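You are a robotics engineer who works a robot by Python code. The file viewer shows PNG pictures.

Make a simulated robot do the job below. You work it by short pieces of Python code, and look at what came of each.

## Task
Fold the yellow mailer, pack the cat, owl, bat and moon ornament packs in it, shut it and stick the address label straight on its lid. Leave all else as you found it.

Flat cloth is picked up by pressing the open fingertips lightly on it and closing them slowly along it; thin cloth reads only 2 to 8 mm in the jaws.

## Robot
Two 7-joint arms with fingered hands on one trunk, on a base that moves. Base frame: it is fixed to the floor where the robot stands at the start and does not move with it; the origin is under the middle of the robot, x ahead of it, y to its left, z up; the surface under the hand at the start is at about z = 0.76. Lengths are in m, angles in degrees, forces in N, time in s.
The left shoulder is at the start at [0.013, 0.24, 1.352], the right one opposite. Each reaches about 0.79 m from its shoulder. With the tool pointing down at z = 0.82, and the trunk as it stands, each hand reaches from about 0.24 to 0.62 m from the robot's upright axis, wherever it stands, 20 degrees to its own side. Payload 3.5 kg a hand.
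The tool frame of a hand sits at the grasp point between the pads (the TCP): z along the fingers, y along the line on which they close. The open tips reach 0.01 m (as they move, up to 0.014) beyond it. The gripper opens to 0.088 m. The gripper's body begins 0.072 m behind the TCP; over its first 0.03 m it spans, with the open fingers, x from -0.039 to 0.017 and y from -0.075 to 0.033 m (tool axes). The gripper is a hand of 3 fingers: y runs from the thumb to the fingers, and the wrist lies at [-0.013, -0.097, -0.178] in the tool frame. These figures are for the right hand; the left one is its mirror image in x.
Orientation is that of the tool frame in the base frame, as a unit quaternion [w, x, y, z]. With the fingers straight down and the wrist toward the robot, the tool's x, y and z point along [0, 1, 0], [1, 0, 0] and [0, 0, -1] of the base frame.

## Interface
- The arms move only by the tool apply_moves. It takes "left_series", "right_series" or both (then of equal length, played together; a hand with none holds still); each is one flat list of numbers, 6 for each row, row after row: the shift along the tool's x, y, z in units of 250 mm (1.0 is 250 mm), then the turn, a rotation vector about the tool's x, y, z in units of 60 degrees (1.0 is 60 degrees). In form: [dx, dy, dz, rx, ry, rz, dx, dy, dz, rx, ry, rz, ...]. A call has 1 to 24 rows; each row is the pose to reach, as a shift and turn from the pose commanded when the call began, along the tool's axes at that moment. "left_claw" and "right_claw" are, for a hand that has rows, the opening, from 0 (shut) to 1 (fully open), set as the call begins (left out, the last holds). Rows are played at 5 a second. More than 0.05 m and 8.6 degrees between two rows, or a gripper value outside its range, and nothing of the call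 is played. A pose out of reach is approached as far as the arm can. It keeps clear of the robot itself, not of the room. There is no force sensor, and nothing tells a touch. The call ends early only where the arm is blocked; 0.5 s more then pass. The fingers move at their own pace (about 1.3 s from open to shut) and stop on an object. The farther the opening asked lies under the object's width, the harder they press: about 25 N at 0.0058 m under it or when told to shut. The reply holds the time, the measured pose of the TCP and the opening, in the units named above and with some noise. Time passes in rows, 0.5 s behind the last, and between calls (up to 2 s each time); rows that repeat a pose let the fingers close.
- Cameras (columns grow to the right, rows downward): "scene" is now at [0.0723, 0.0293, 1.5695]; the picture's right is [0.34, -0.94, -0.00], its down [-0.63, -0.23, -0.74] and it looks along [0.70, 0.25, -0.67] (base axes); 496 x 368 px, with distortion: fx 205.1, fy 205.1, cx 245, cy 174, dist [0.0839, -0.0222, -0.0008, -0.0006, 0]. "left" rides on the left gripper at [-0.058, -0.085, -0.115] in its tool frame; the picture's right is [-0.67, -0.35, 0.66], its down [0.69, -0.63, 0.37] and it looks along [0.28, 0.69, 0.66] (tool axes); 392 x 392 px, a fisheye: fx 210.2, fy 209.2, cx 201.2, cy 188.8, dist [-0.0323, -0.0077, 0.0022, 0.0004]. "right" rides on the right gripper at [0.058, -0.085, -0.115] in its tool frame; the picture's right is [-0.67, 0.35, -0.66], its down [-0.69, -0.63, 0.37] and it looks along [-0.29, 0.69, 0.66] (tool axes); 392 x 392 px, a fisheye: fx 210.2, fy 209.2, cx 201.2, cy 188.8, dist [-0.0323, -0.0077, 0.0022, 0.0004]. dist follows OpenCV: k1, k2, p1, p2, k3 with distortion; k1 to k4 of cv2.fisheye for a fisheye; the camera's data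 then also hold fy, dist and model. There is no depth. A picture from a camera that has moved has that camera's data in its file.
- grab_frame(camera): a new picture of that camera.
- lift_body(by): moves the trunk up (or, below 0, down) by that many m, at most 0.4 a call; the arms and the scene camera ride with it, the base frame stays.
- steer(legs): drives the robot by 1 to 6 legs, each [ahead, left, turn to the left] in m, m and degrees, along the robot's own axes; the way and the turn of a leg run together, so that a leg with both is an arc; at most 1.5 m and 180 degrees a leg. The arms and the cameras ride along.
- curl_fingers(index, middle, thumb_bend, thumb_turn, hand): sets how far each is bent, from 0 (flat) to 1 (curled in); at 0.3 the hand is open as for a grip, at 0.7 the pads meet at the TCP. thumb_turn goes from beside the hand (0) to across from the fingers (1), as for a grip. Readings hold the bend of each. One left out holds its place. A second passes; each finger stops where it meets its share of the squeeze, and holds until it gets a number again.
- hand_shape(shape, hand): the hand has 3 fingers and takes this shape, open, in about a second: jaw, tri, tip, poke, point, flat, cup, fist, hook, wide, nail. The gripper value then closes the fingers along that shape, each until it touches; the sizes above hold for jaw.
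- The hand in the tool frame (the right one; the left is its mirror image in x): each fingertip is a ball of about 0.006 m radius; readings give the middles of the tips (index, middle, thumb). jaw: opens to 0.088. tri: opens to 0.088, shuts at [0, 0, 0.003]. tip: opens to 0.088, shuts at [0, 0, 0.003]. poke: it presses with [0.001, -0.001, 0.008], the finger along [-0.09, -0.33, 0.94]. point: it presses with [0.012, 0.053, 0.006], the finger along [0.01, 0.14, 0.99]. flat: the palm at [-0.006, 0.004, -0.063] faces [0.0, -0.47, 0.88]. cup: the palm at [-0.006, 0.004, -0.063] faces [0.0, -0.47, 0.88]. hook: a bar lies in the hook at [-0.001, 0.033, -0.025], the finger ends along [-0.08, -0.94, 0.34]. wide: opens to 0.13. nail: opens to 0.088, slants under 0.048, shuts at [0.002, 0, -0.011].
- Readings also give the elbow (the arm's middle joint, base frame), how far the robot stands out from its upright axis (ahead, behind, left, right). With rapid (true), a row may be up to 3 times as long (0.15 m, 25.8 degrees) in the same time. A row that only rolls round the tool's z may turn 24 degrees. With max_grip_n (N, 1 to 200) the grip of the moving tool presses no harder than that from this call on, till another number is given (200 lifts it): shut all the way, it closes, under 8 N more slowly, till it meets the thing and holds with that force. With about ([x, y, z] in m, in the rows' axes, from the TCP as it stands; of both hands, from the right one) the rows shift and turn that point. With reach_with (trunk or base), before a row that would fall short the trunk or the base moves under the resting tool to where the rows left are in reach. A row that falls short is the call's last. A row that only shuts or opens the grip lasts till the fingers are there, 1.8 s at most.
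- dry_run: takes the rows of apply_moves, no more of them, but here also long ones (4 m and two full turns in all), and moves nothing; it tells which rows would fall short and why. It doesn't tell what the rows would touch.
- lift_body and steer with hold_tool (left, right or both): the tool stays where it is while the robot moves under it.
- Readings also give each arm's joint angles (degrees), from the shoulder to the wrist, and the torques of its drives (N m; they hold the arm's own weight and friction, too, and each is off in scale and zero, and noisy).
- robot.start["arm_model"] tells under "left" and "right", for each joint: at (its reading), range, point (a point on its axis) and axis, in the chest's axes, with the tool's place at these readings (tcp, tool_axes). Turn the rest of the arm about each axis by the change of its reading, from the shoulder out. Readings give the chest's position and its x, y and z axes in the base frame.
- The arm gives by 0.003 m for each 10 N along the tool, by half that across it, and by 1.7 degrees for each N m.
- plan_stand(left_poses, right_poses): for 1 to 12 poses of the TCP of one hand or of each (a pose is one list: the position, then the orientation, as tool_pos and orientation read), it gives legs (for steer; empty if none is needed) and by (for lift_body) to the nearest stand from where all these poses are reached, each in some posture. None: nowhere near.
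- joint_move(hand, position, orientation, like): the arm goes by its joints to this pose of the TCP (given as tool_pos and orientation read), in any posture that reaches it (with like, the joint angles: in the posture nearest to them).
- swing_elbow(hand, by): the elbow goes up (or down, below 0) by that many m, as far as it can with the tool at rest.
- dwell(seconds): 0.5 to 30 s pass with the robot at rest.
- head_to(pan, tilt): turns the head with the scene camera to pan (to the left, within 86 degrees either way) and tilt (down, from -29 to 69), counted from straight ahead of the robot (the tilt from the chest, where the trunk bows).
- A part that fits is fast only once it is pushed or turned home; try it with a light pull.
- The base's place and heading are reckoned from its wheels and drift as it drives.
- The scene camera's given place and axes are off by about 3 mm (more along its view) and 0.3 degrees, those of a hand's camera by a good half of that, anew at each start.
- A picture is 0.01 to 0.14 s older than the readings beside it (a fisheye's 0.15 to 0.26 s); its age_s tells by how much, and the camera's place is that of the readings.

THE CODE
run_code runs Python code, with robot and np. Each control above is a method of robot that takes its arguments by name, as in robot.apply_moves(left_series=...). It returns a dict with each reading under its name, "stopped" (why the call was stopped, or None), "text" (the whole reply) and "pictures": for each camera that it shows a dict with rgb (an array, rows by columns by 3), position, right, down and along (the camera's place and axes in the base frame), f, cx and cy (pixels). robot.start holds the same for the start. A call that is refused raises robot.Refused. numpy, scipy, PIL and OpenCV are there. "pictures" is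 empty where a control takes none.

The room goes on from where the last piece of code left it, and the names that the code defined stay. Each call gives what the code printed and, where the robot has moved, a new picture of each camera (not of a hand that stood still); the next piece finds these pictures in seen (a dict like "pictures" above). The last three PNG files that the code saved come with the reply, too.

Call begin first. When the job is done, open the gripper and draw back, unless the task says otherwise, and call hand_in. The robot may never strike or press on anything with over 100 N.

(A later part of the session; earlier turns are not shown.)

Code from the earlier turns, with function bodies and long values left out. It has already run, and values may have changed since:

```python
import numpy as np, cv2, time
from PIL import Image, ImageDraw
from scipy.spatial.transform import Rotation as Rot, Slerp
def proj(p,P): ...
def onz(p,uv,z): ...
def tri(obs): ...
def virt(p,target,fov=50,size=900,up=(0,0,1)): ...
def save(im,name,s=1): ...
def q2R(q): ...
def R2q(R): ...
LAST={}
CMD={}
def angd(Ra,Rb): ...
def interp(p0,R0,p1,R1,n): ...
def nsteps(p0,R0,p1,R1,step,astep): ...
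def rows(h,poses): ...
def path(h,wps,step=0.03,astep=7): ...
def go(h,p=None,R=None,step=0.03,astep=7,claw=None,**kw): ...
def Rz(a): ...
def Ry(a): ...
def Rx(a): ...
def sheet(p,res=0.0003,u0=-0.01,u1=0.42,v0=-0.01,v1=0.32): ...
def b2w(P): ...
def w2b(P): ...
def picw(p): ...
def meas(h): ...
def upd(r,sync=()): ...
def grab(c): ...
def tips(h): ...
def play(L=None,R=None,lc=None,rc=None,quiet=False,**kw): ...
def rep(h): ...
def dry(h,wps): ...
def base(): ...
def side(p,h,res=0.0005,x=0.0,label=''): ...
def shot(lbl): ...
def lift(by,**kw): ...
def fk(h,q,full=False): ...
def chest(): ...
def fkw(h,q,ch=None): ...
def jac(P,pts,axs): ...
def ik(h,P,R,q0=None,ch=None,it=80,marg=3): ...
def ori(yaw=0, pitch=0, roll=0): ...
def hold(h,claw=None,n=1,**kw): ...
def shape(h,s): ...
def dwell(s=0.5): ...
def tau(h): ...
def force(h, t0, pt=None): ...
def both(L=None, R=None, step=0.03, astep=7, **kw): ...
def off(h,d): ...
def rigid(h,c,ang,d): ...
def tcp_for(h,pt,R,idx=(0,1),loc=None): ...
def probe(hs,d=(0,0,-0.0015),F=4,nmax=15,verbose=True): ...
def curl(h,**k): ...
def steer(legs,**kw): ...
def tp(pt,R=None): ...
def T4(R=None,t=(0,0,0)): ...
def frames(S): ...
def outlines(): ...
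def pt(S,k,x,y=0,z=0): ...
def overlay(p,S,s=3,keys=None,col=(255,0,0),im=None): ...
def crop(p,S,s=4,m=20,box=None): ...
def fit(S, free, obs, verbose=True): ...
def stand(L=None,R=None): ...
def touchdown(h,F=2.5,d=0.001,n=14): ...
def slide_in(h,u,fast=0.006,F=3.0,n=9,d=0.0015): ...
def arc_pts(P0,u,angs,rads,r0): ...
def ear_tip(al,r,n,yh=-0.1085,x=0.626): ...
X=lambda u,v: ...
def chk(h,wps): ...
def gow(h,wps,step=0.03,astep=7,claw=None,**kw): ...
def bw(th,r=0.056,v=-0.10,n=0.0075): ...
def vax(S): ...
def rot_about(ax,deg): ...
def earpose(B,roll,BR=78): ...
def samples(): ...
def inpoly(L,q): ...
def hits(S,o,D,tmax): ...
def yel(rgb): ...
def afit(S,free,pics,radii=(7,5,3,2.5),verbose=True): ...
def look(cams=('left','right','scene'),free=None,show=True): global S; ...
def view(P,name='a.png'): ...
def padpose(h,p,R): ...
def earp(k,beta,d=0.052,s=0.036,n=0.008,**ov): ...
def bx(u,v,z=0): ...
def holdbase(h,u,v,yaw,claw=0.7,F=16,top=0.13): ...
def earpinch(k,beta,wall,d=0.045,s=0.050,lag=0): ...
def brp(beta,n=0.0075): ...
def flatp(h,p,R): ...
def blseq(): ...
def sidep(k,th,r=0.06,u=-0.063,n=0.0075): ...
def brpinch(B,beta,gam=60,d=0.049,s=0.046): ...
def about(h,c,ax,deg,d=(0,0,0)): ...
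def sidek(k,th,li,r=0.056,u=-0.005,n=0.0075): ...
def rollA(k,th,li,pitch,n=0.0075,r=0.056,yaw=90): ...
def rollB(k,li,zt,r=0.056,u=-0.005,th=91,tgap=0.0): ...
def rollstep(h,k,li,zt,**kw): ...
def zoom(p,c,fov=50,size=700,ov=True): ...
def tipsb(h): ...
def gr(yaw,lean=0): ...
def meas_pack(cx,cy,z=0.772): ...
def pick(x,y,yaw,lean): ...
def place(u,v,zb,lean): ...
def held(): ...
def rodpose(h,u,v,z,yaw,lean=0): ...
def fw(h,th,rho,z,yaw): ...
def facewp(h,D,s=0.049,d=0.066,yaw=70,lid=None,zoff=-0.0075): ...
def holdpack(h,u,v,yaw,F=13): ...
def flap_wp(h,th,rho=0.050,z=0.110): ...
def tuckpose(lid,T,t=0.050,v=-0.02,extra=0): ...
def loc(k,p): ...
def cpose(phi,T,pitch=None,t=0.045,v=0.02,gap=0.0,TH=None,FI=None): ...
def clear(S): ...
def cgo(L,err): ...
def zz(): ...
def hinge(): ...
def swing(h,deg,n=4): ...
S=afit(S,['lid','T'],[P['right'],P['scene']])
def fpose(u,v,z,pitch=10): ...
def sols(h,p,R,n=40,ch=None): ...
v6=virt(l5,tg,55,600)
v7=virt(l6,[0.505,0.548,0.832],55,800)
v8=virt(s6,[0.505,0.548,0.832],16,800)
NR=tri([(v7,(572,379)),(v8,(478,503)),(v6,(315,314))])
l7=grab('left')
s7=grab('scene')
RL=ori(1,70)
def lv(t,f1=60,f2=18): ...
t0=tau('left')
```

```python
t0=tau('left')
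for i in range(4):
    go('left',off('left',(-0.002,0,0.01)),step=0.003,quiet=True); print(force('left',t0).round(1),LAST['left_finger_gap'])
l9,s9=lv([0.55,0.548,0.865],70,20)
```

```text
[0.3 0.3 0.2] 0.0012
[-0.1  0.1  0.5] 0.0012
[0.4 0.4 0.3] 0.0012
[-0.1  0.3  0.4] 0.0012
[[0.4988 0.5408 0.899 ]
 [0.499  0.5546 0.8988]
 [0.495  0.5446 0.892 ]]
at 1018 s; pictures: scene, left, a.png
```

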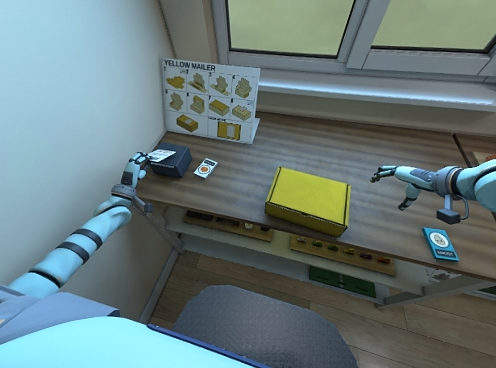

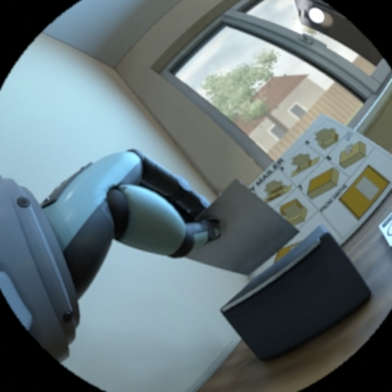

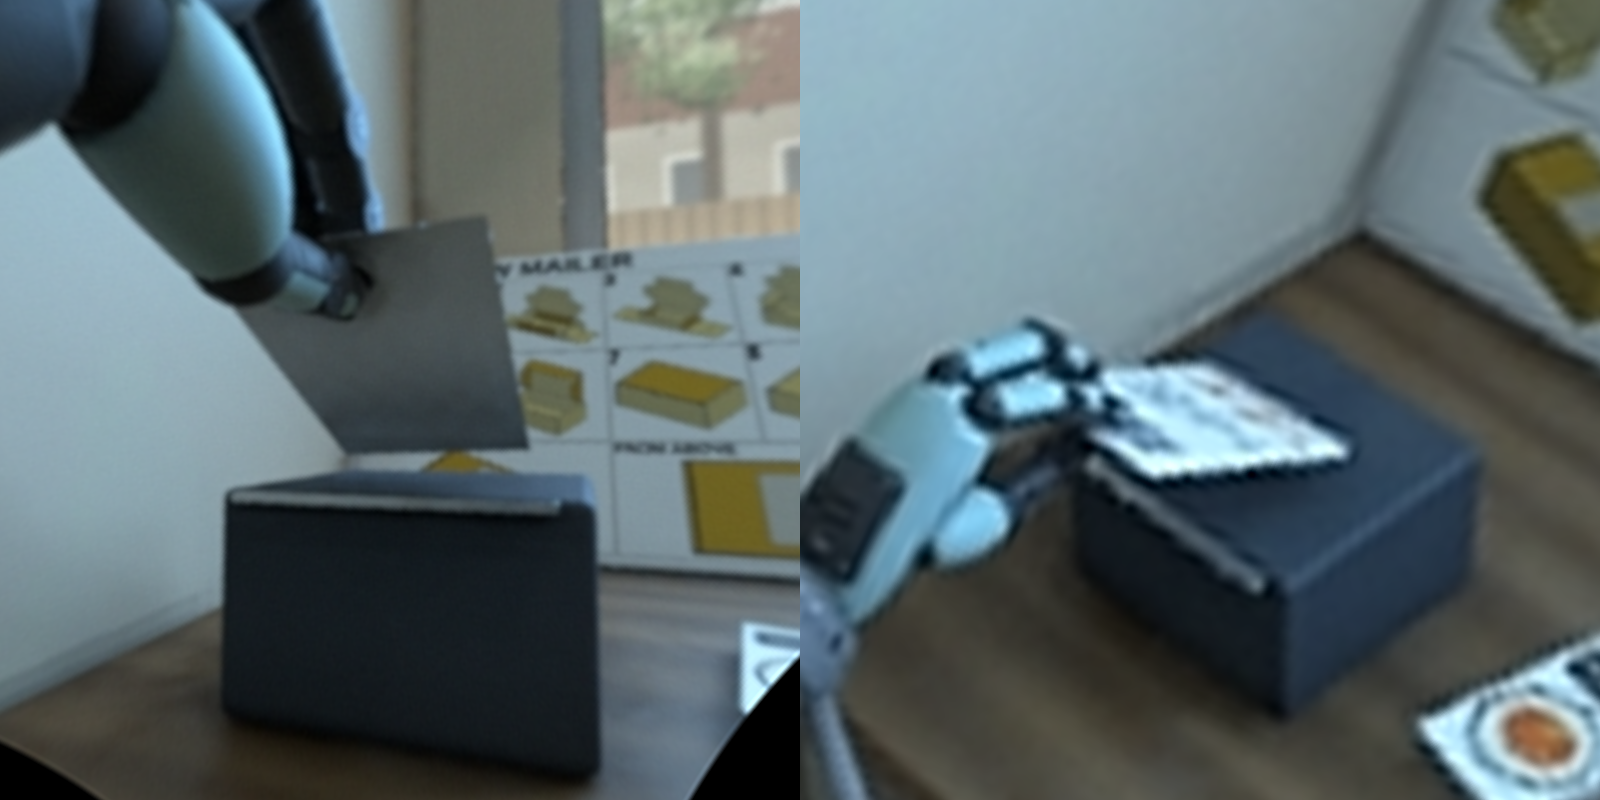

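```python
WL=[([0.49,0.50,0.93],ori(0,70)),([0.48,0.25,0.93],ori(-3,72)),([0.475,-0.008,0.925],ori(-5.5,74))]
print(dry('left',WL))
gow('left',WL,step=0.02); print(LAST['left_finger_gap'])
upd(robot.head_to(pan=-8,tilt=50))
P=look(('right','scene','left'),free=None)
tg=[0.52,-0.01,0.87]
save(np.hstack([virt(P['right'],tg,70,900)['rgb'],virt(P['scene'],tg,26,900)['rgb']]),'b.png')
```

```text
every row is in reach
left at [ 0.476  -0.009   0.9261] err mm [ 1.  -1.   1.1] ang 0.4 gap 0.0012 elb [0.22 0.3  0.95] q [  36    5  -76   79   69   95 -105]
0.0012
at 1028 s; pictures: scene, left, a.png, b.png
```

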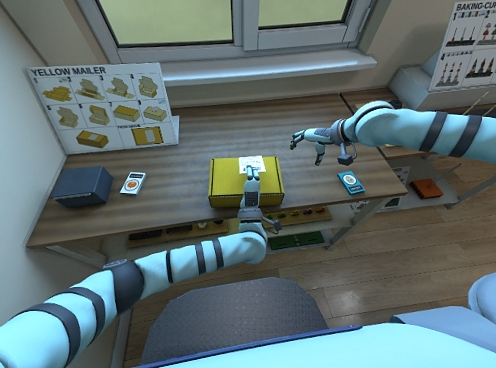

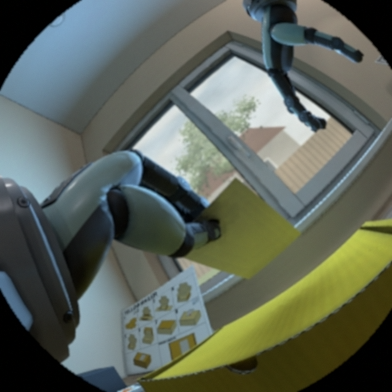

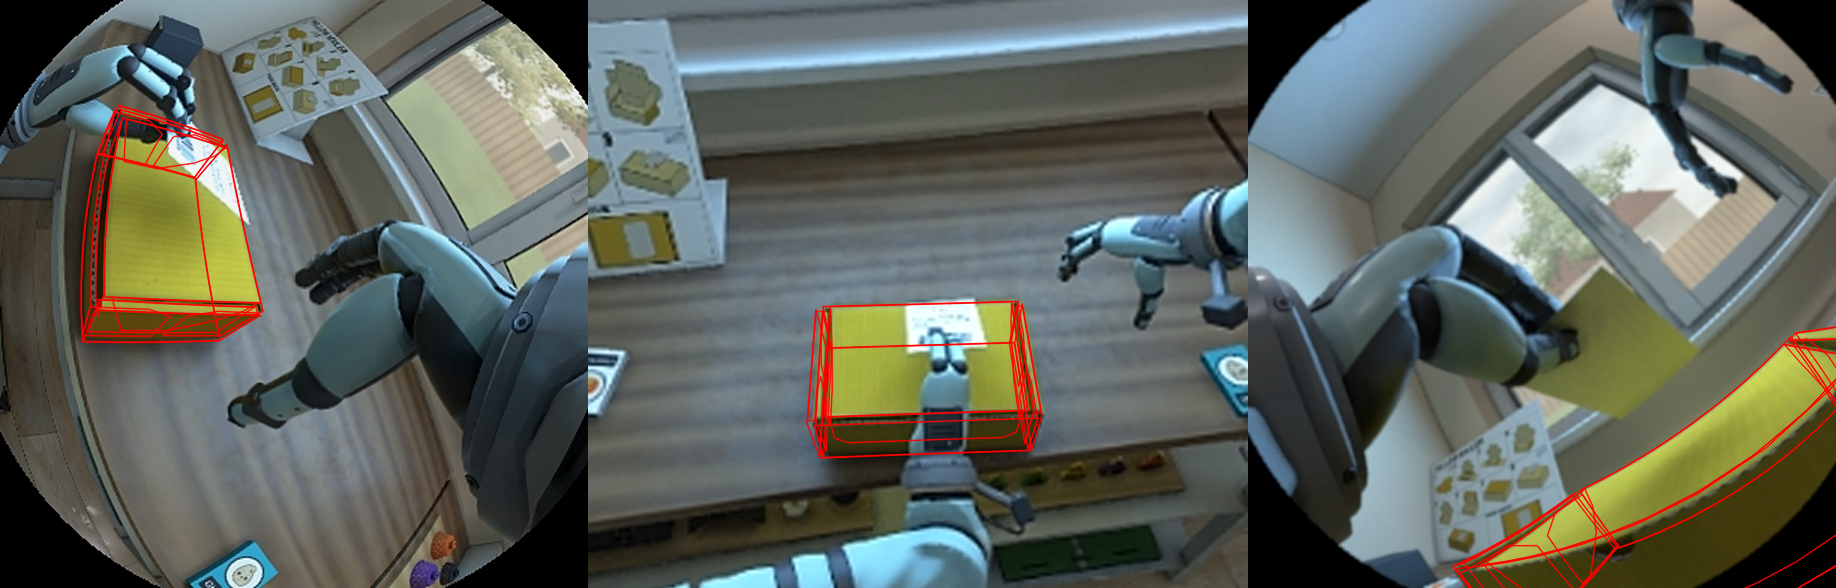

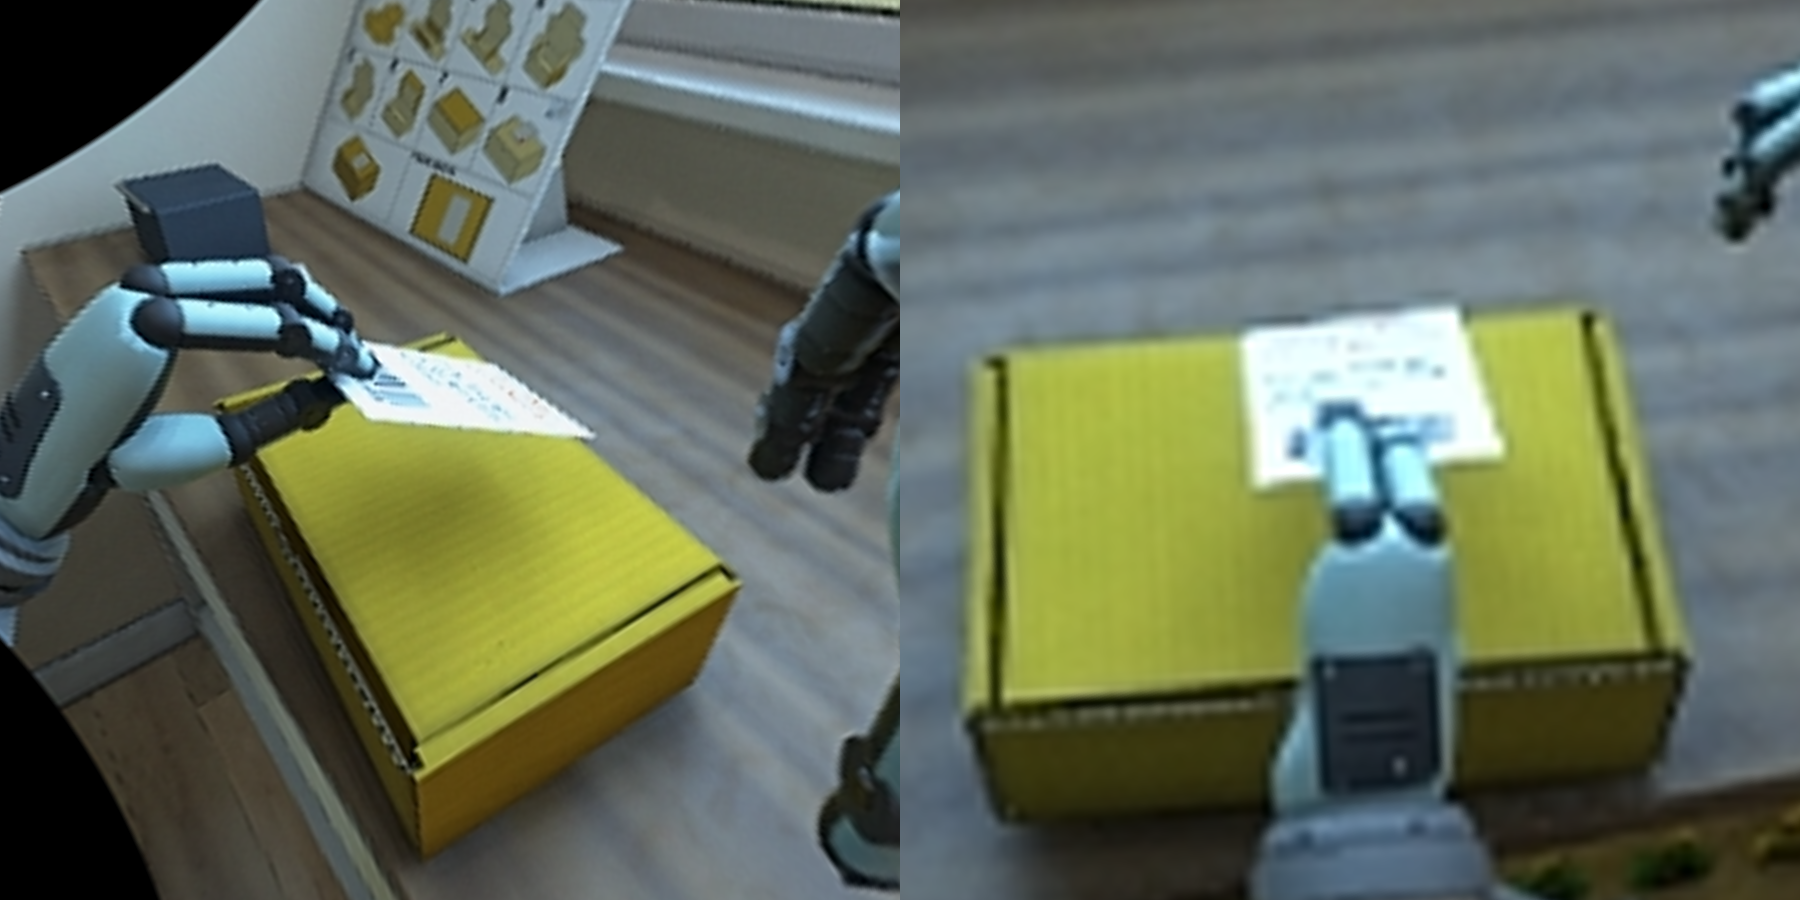

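```python
vr=virt(P['right'],tg,70,900); vs=virt(P['scene'],tg,26,900); pl=P['left']
LNR=tri([(vr,(367,419)),(vs,(605,456)),(pl,(236,178))]); LFR=tri([(vr,(595,437)),(vs,(557,308)),(pl,(300,233))]); LFL=tri([(vr,(494,365)),(vs,(342,333)),(pl,(247,279))])
for n,x in (('NR',LNR),('FR',LFR),('FL',LFL)): print(n,x)
LNL=onz(vs,(355,490),LNR[0][2]); print('NL',LNL)
az=lambda d:np.degrees(np.arctan2(d[1],d[0]))
print('right edge',az(LFR[0]-LNR[0]),np.linalg.norm(LFR[0]-LNR[0]),'left edge',az(LFL[0]-LNL),'far edge',az(LFL[0]-LFR[0])-90,np.linalg.norm(LFL[0]-LFR[0]),'near',az(LNL-LNR[0])-90)
C={n:tri([(vr,a),(vs,b)]) for n,a,b in (('BR',(722,574),(684,316)),('FR',(415,737),(745,652)),('BL',(453,343),(108,358)))}
for n in C: print(n,C[n])
for nm,v,pts in (('scene',vs,[(108,358),(684,316),(745,652),(103,700)]),('right',vr,[(453,343),(722,574),(415,737)])):
    Q=np.array([onz(v,p,0.838) for p in pts]); print(nm,Q,az(Q[0]-Q[1])-90,az(Q[1]-Q[2]))
print(S)
```

```text
NR (array([ 0.4617, -0.0455,  0.9351]), [0.0004, 0.0009, 0.001])
FR (array([ 0.5626, -0.0551,  0.8857]), [0.0005, 0.0016, 0.0013])
FL (array([0.5691, 0.0212, 0.8809]), [0.0011, 0.0019, 0.0028])
NL [0.4631 0.0297 0.9351]
right edge -5.394679713713006 0.11276843108031379 left edge -4.6105609485697485 far edge -4.913282396677332 0.07664678746599814 near -1.0824491775469056
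BR (array([ 0.5882, -0.1145,  0.8383]), [0.0009, 0.0009])
FR (array([ 0.4413, -0.0961,  0.8387]), [0.0007, 0.0007])
BL (array([0.607 , 0.1041, 0.841 ]), [0.0006, 0.0006])
scene [[ 0.6103  0.1043  0.838 ]
 [ 0.5896 -0.1149  0.838 ]
 [ 0.4409 -0.0965  0.838 ]
 [ 0.4632  0.1184  0.838 ]] -5.400158616199391 -7.033747387694428
right [[ 0.6093  0.1078  0.838 ]
 [ 0.5872 -0.1145  0.838 ]
 [ 0.4422 -0.0954  0.838 ]] -5.660061517535908 -7.4810542508538
{'x': 0.521, 'y': 0.0055, 'yaw': -5.6, 'F': 88.9, 'BR': 90, 'R': 90.7, 'B': 87.5, 'lid': 94.3, 'FR': 90, 'FL': 90, 'BL': 90, 'L': 87.9, 'Li': 180, 'Ri': 180, 'T': 92, 'DL': 88, 'DR': 87}
at 1028 s; pictures: none, as the robot has not moved
```

```python
S.update(x=0.521,y=0.0035,yaw=-5.7)
Pm,Rm=meas('left'); FE=Rm.T@((LFR[0]+LFL[0])/2-Pm); print(FE)
Rl=ori(-6.0,74)
err=Pm-CMD['left'][0]
tp=bx(0.061,-0.020,0.084)-Rl@FE-err*np.array([1,1,0]); print(tp)
gow('left',[(tp+np.array([0,0,0.015]),Rl),(tp,Rl)],step=0.006)
def labview():
    global P,vr,vs
    P={c:grab(c) for c in ('right','scene','left')}; tg=bx(0,-0.02,0.085)
    vr=virt(P['right'],tg,60,900); vs=virt(P['scene'],tg,22,900)
    ims=[]
    for v in (vr,vs):
        im=v['rgb'].copy(); Q=np.array([bx(0.061,0.0185,0.079),bx(0.061,-0.0585,0.079),bx(-0.057,-0.0585,0.077),bx(-0.057,0.0185,0.077)])
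        cv2.polylines(im,[np.round(proj(v,Q)).astype(np.int32)],True,(255,0,0),1,cv2.LINE_AA); ims.append(im)
    save(np.hstack(ims),'a.png')
labview()
```

```text
[ 0.0004 -0.0151  0.0987]
[ 0.4887 -0.0127  0.8857]
left at [ 0.4908 -0.0116  0.8867] err mm [2.1 1.2 1. ] ang 0.5 gap 0.0012 elb [0.22 0.28 0.95] q [ 37   1 -78  66  68  96 -95]
at 1030 s; pictures: scene, left, a.png
```

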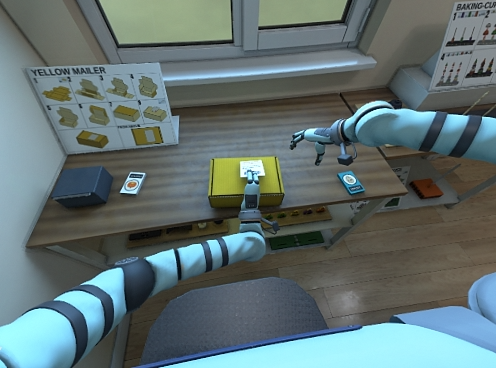

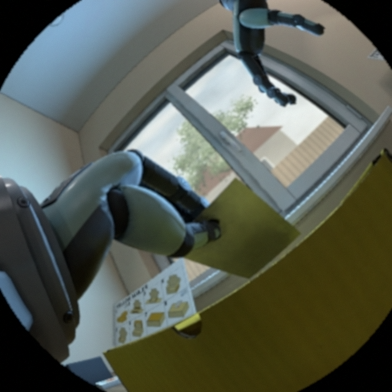

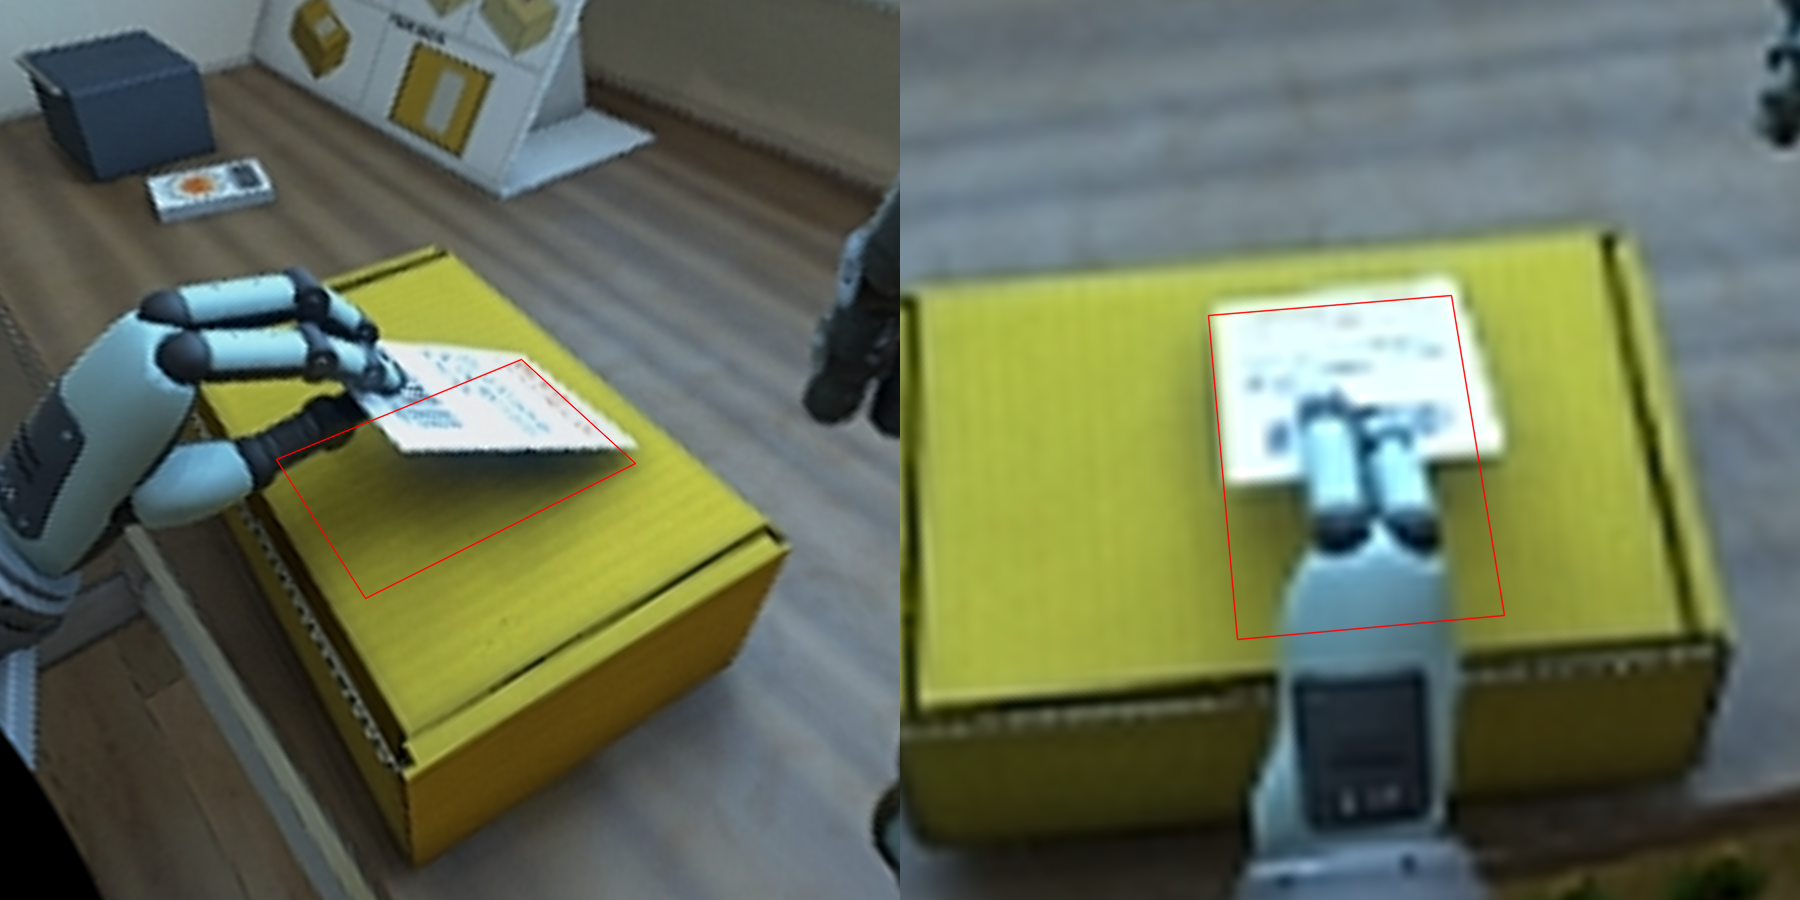

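```python
p,R=CMD['left']; ax=R@FE/np.linalg.norm(FE)
R2=Rot.from_rotvec(ax*np.radians(1.5)).as_matrix()@R
eu=bx(1,0,0)-bx(0,0,0)
gow('left',[(p-0.001*eu+np.array([0,0,-0.003]),R2),(p-0.0015*eu+np.array([0,0,-0.007]),R2),(p-0.004*eu+np.array([0,0,-0.013]),R2)],step=0.002)
labview()
```

```text
left at [ 0.486  -0.0121  0.8735] err mm [1.2 0.3 0.8] ang 0.3 gap 0.0015 elb [0.22 0.28 0.95] q [ 36   1 -79  64  67  95 -94]
at 1032 s; pictures: scene, left, a.png
```

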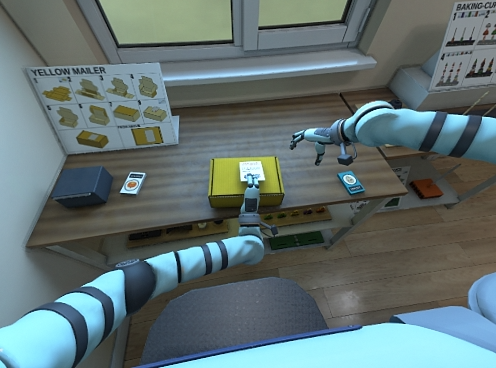

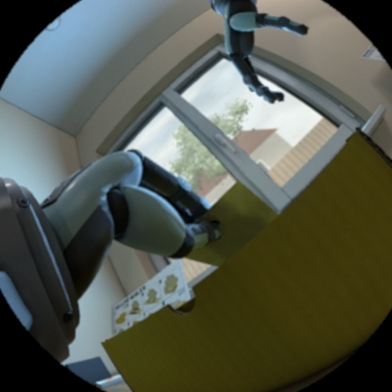

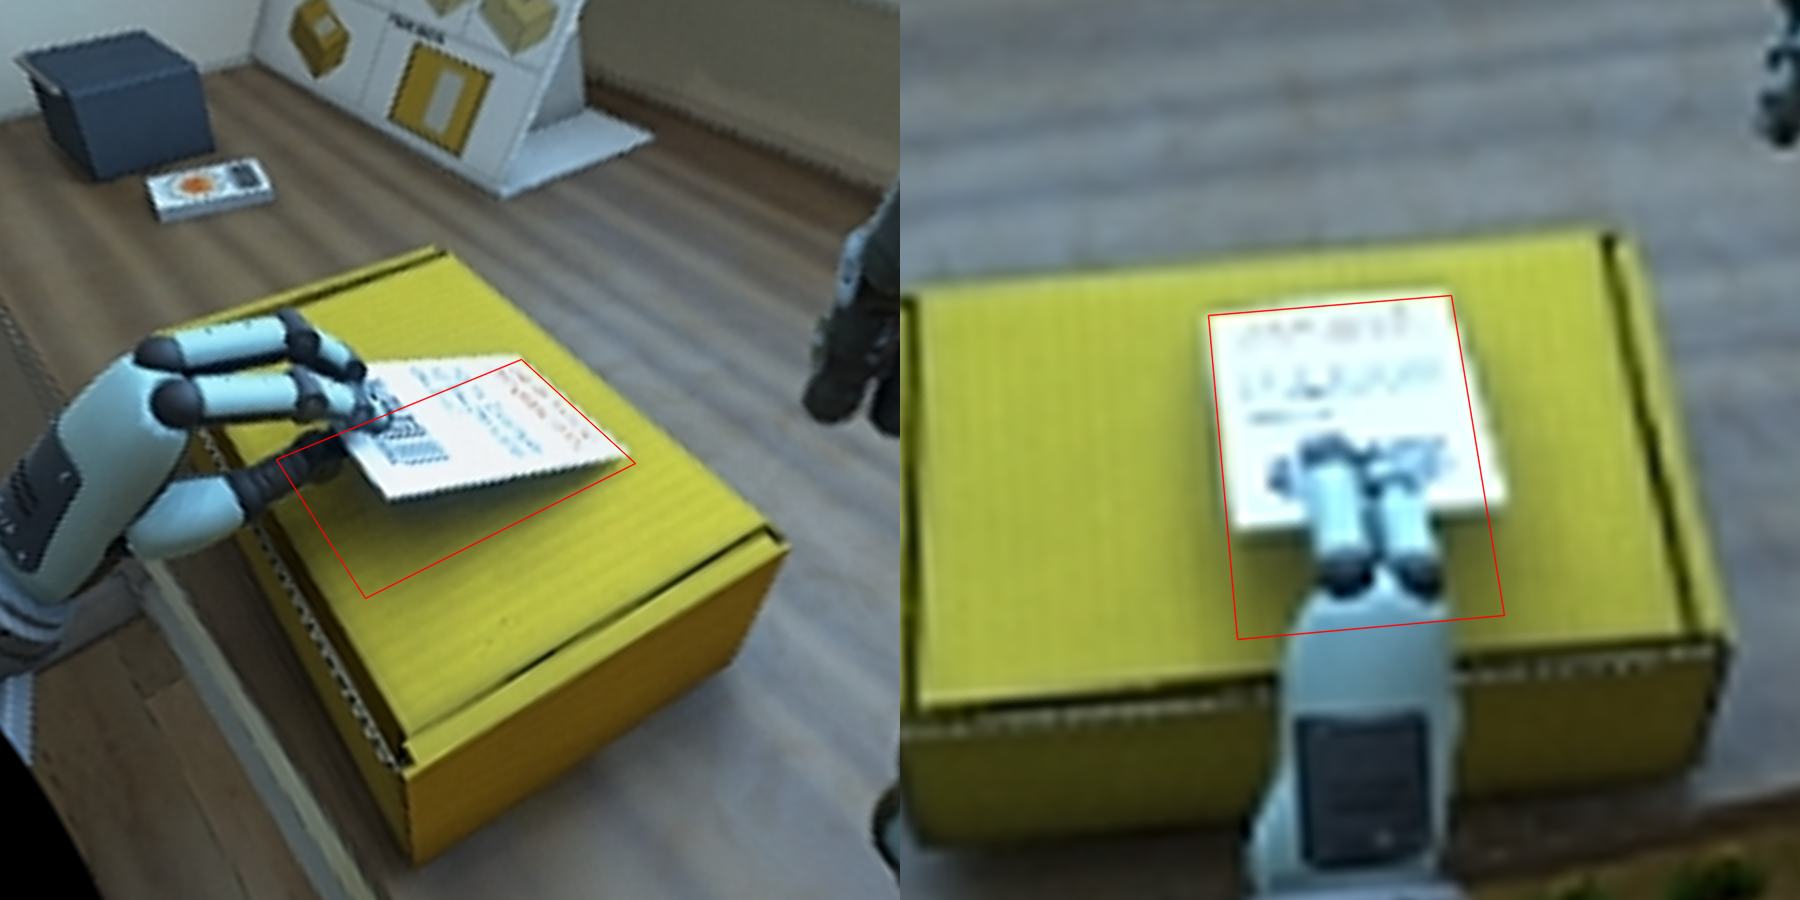

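```python
Rq=gr(90+S['yaw'],0)
WR=[(bx(0.055,-0.10,0.16),gr(75,0)),(bx(0.050,-0.019,0.12),Rq),(bx(0.049,-0.019,0.096),Rq)]
print(dry('right',WR+[(bx(0.049,-0.019,0.08),Rq)]))
gow('right',WR,step=0.015,claw=0.42,max_grip_n=200)
print(tipsb('right'))
probe(['right'],(0,0,-0.0015),6)
print(tipsb('right'))
labview()
```

```text
every row is in reach
right at [ 0.5675 -0.0195  0.8582] err mm [-0.4  0.8  2.2] ang 0.4 gap 0.0378 elb [ 0.33 -0.26  1.1 ] q [ 63  36 -63  63 121 -66 -42]
[[ 0.0433  0.0059  0.0938]
 [ 0.0575  0.0068  0.0937]
 [ 0.0483 -0.0434  0.094 ]]
right tip [0.8548 0.8555 0.8556] F [ 0.5 -0.1 -3.1]
right tip [0.8537 0.8544 0.8545] F [ 1.1  0.7 -6.5]
[[ 0.0436  0.0071  0.0922]
 [ 0.0578  0.0081  0.0929]
 [ 0.0485 -0.0421  0.093 ]]
at 1036 s; pictures: scene, right, a.png
```

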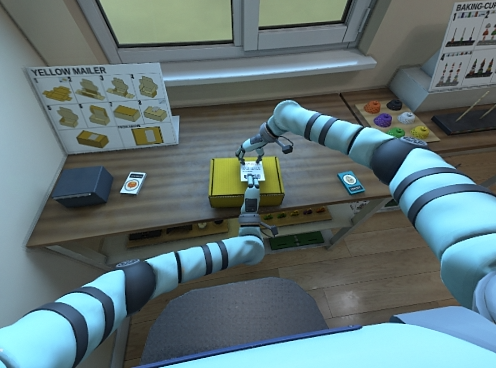

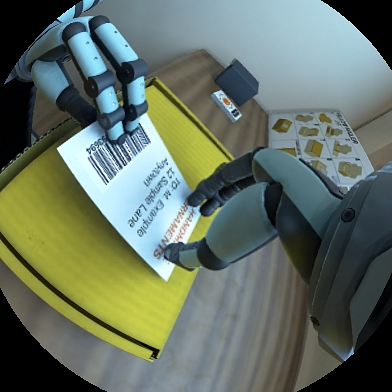

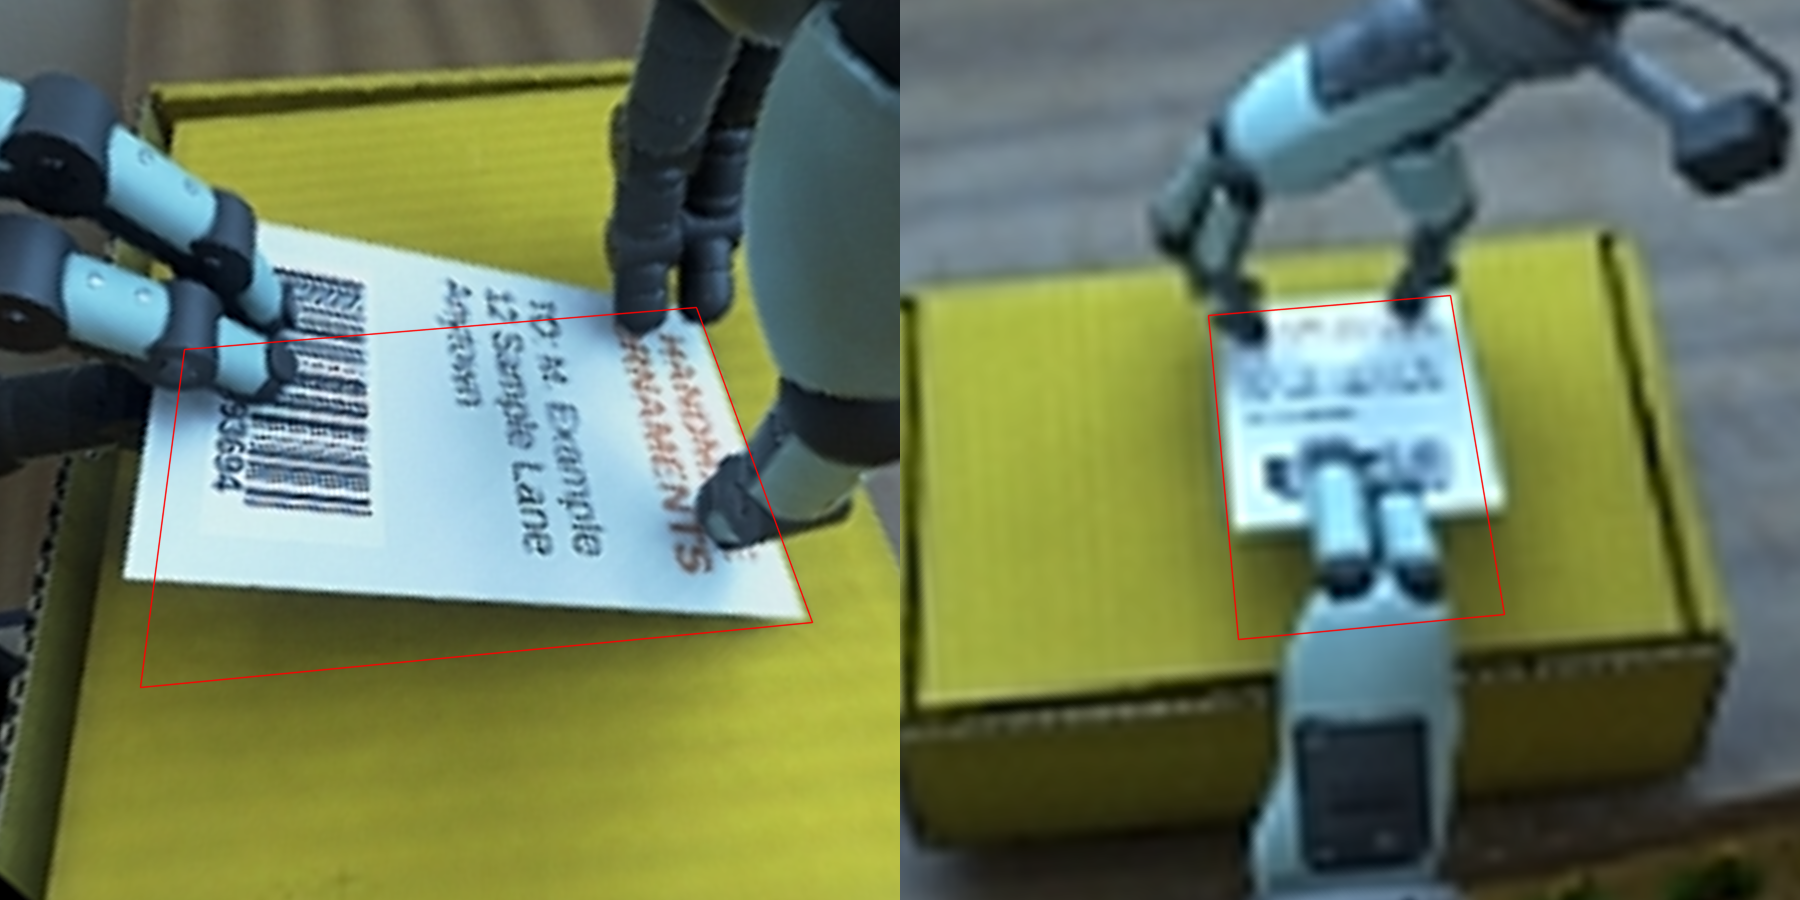

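```python
gow('right',[(off('right',(0,0,0.008)),None),(bx(0.0595,-0.019,0.099),gr(87+S['yaw'],0))],step=0.005)
probe(['right'],(0,0,-0.0015),8)
print(tipsb('right'))
labview(); save(Image.open('a.png') and np.array(Image.open('a.png')),'b.png')
print(LAST['left_bend'],tipsb('left'))
```

```text
right at [ 0.5788 -0.0195  0.8582] err mm [ 0.5  1.9 -0.8] ang 0.3 gap 0.0372 elb [ 0.33 -0.26  1.1 ] q [ 65  35 -65  60 122 -64 -41]
right tip [0.8535 0.8539 0.8545] F [-0.2 -0.2  0.4]
right tip [0.8515 0.8519 0.8525] F [-0.1  0.3 -0.5]
right tip [0.8501 0.8505 0.8511] F [-0.5 -0.1  0.3]
right tip [0.8506 0.8511 0.8515] F [-0.3 -0.1 -0.2]
right tip [0.8504 0.8508 0.8511] F [-0.6  0.8 -3.5]
right tip [0.8497 0.8501 0.8504] F [-1.8  0.6 -5.5]
right tip [0.8496 0.85   0.8503] F [-1.4  1.6 -8.1]
[[ 0.0561  0.0083  0.0881]
 [ 0.0706  0.0086  0.0885]
 [ 0.0586 -0.0412  0.0888]]
[0.71, 0.71, 0.7, 1.0] [[-0.0311 -0.0252  0.1158]
 [-0.0323 -0.0109  0.1152]
 [-0.034  -0.021   0.1083]]
at 1042 s; pictures: scene, right, a.png, b.png
```

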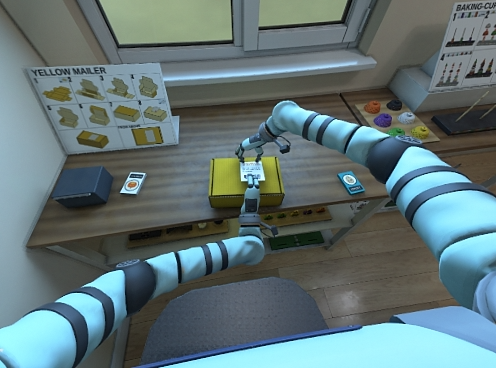

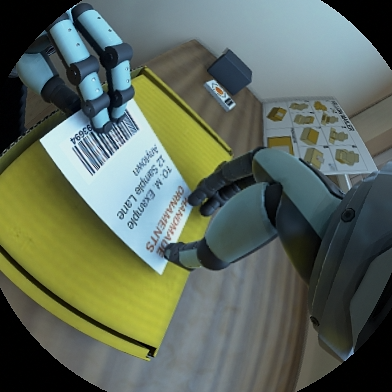

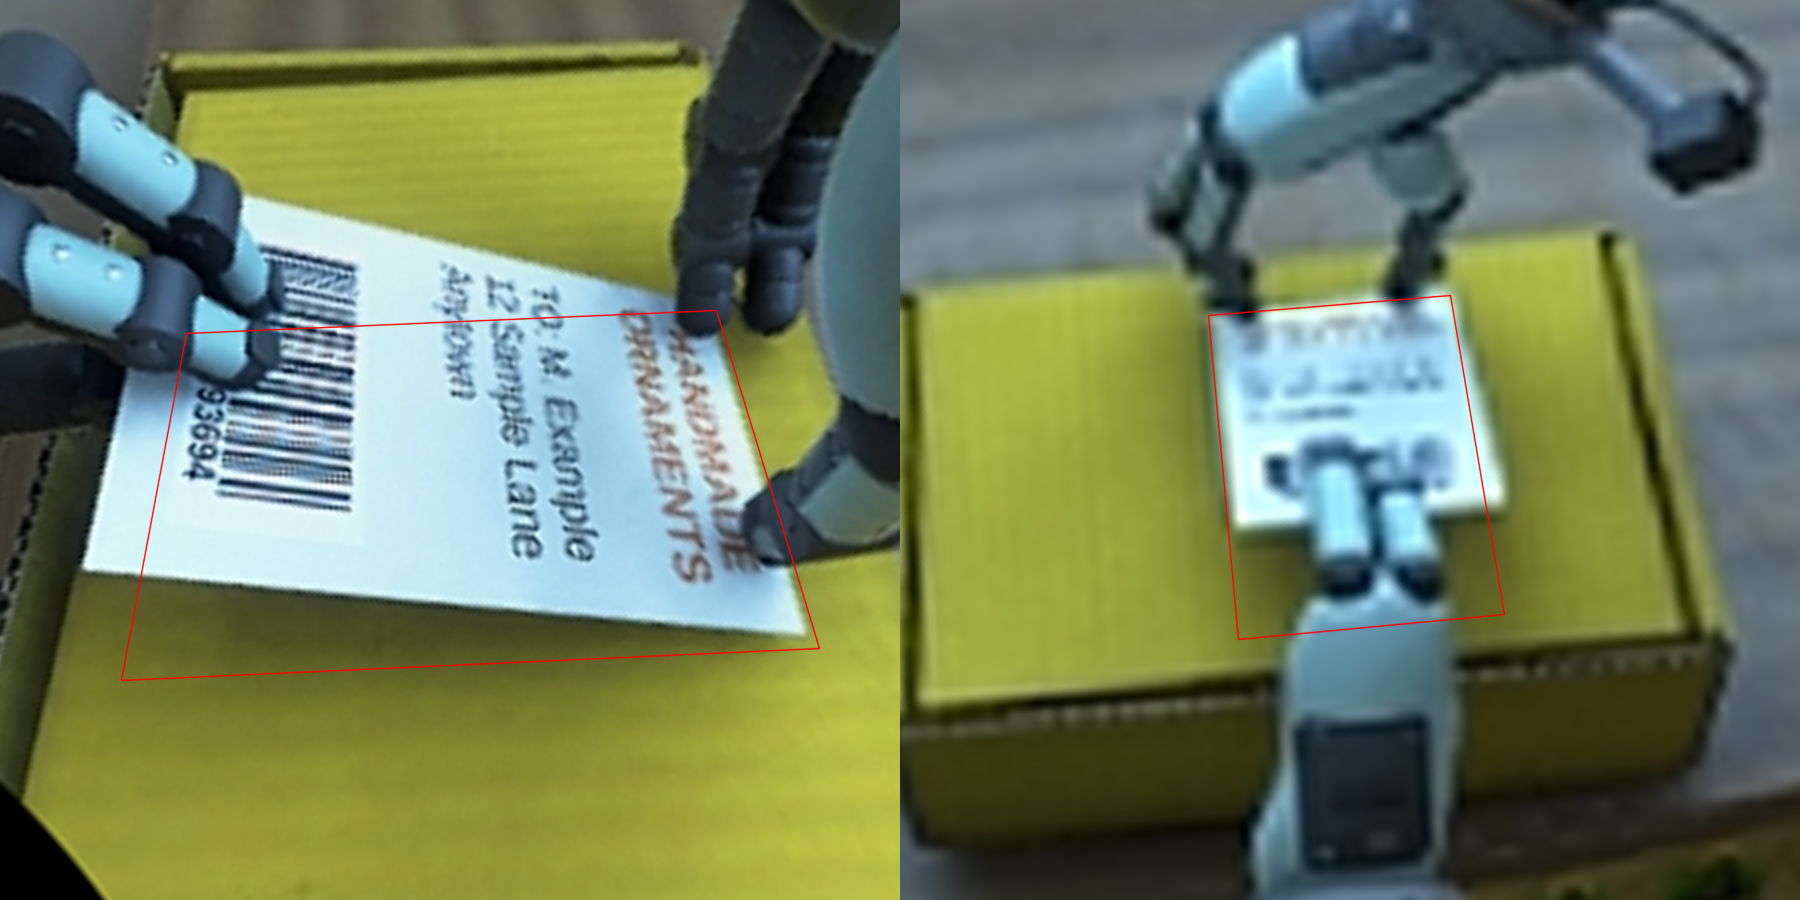

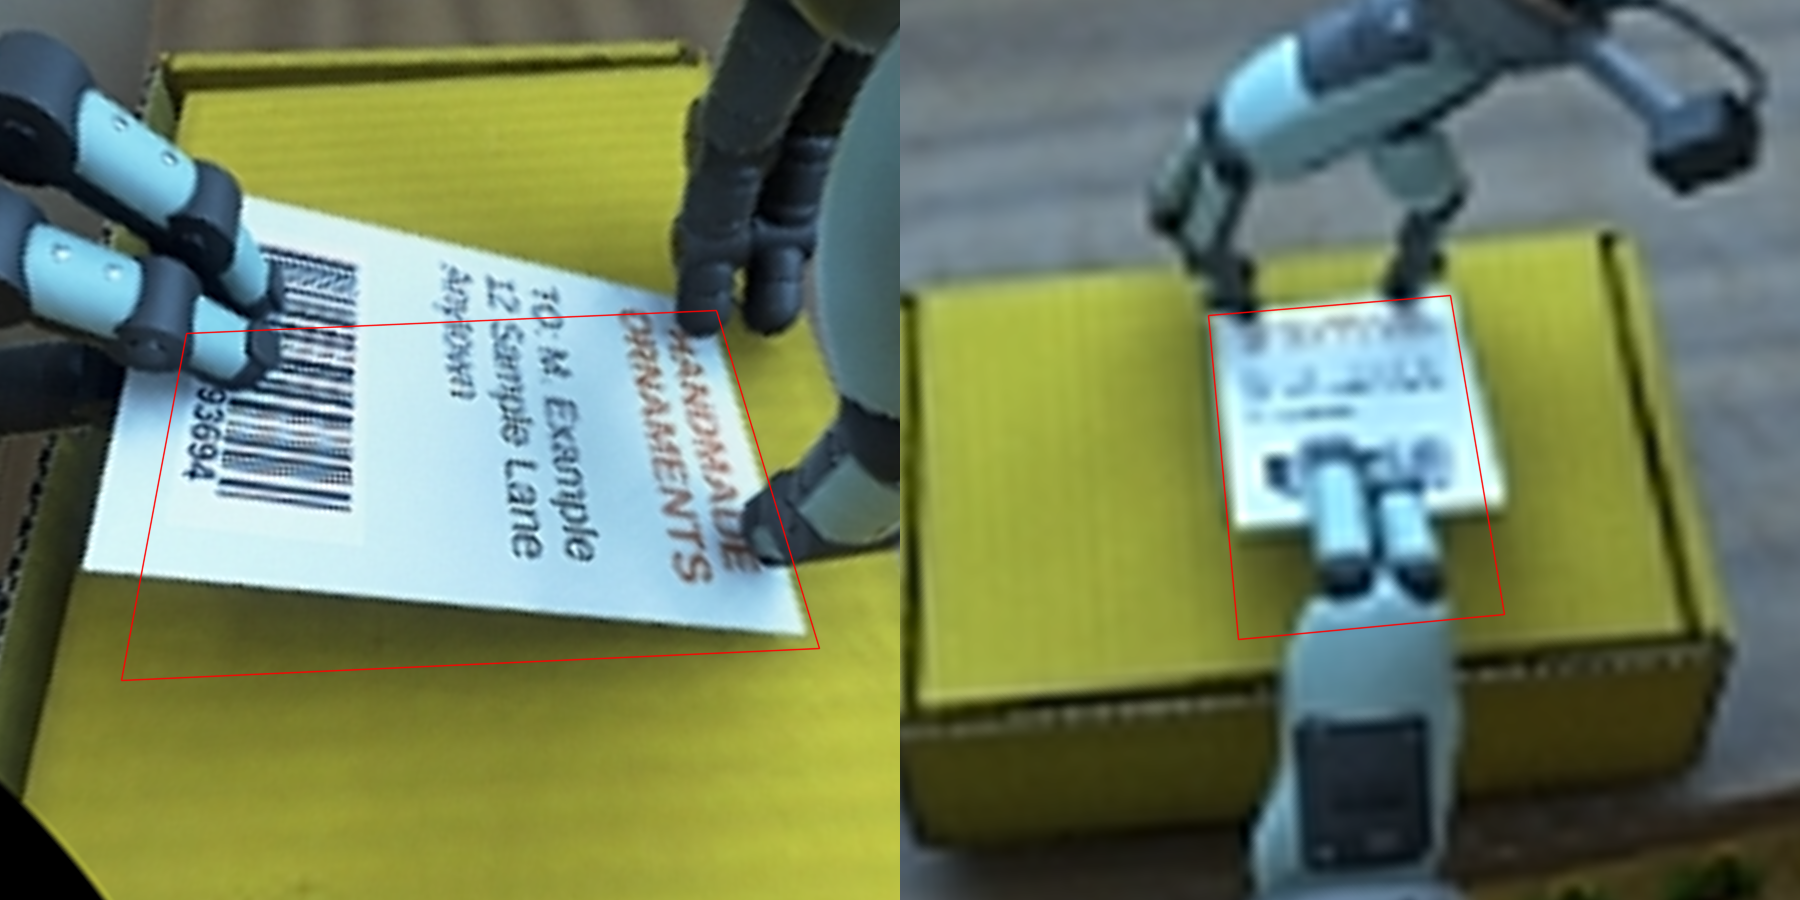

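```python
curl('left',index=0.55,middle=0.55,thumb_bend=0.67); dwell(0.7)
print(tipsb('left'))
p,R=CMD['left']
gow('left',[(p-0.008*eu+np.array([0,0,-0.001]),R),(p-0.018*eu+np.array([0,0,-0.004]),R),(p-0.03*eu+np.array([0,0,-0.007]),R),(p-0.042*eu+np.array([0,0,-0.007]),R)],step=0.002)
labview(); print(tipsb('left'),tipsb('right'))
```

```text
[[-0.0263 -0.0255  0.1308]
 [-0.0271 -0.0117  0.1318]
 [-0.0362 -0.0205  0.1028]]
left at [ 0.4446 -0.0095  0.8656] err mm [ 1.6 -1.3 -0.1] ang 0.4 gap 0.0179 elb [0.19 0.29 0.94] q [ 32   2 -81  69  62  99 -99]
[[-0.065  -0.0269  0.1243]
 [-0.0655 -0.0123  0.1235]
 [-0.074  -0.0197  0.0947]] [[ 0.0562  0.0072  0.0866]
 [ 0.0696  0.0068  0.0866]
 [ 0.0577 -0.0429  0.0872]]
at 1050 s; pictures: scene, left, a.png
```

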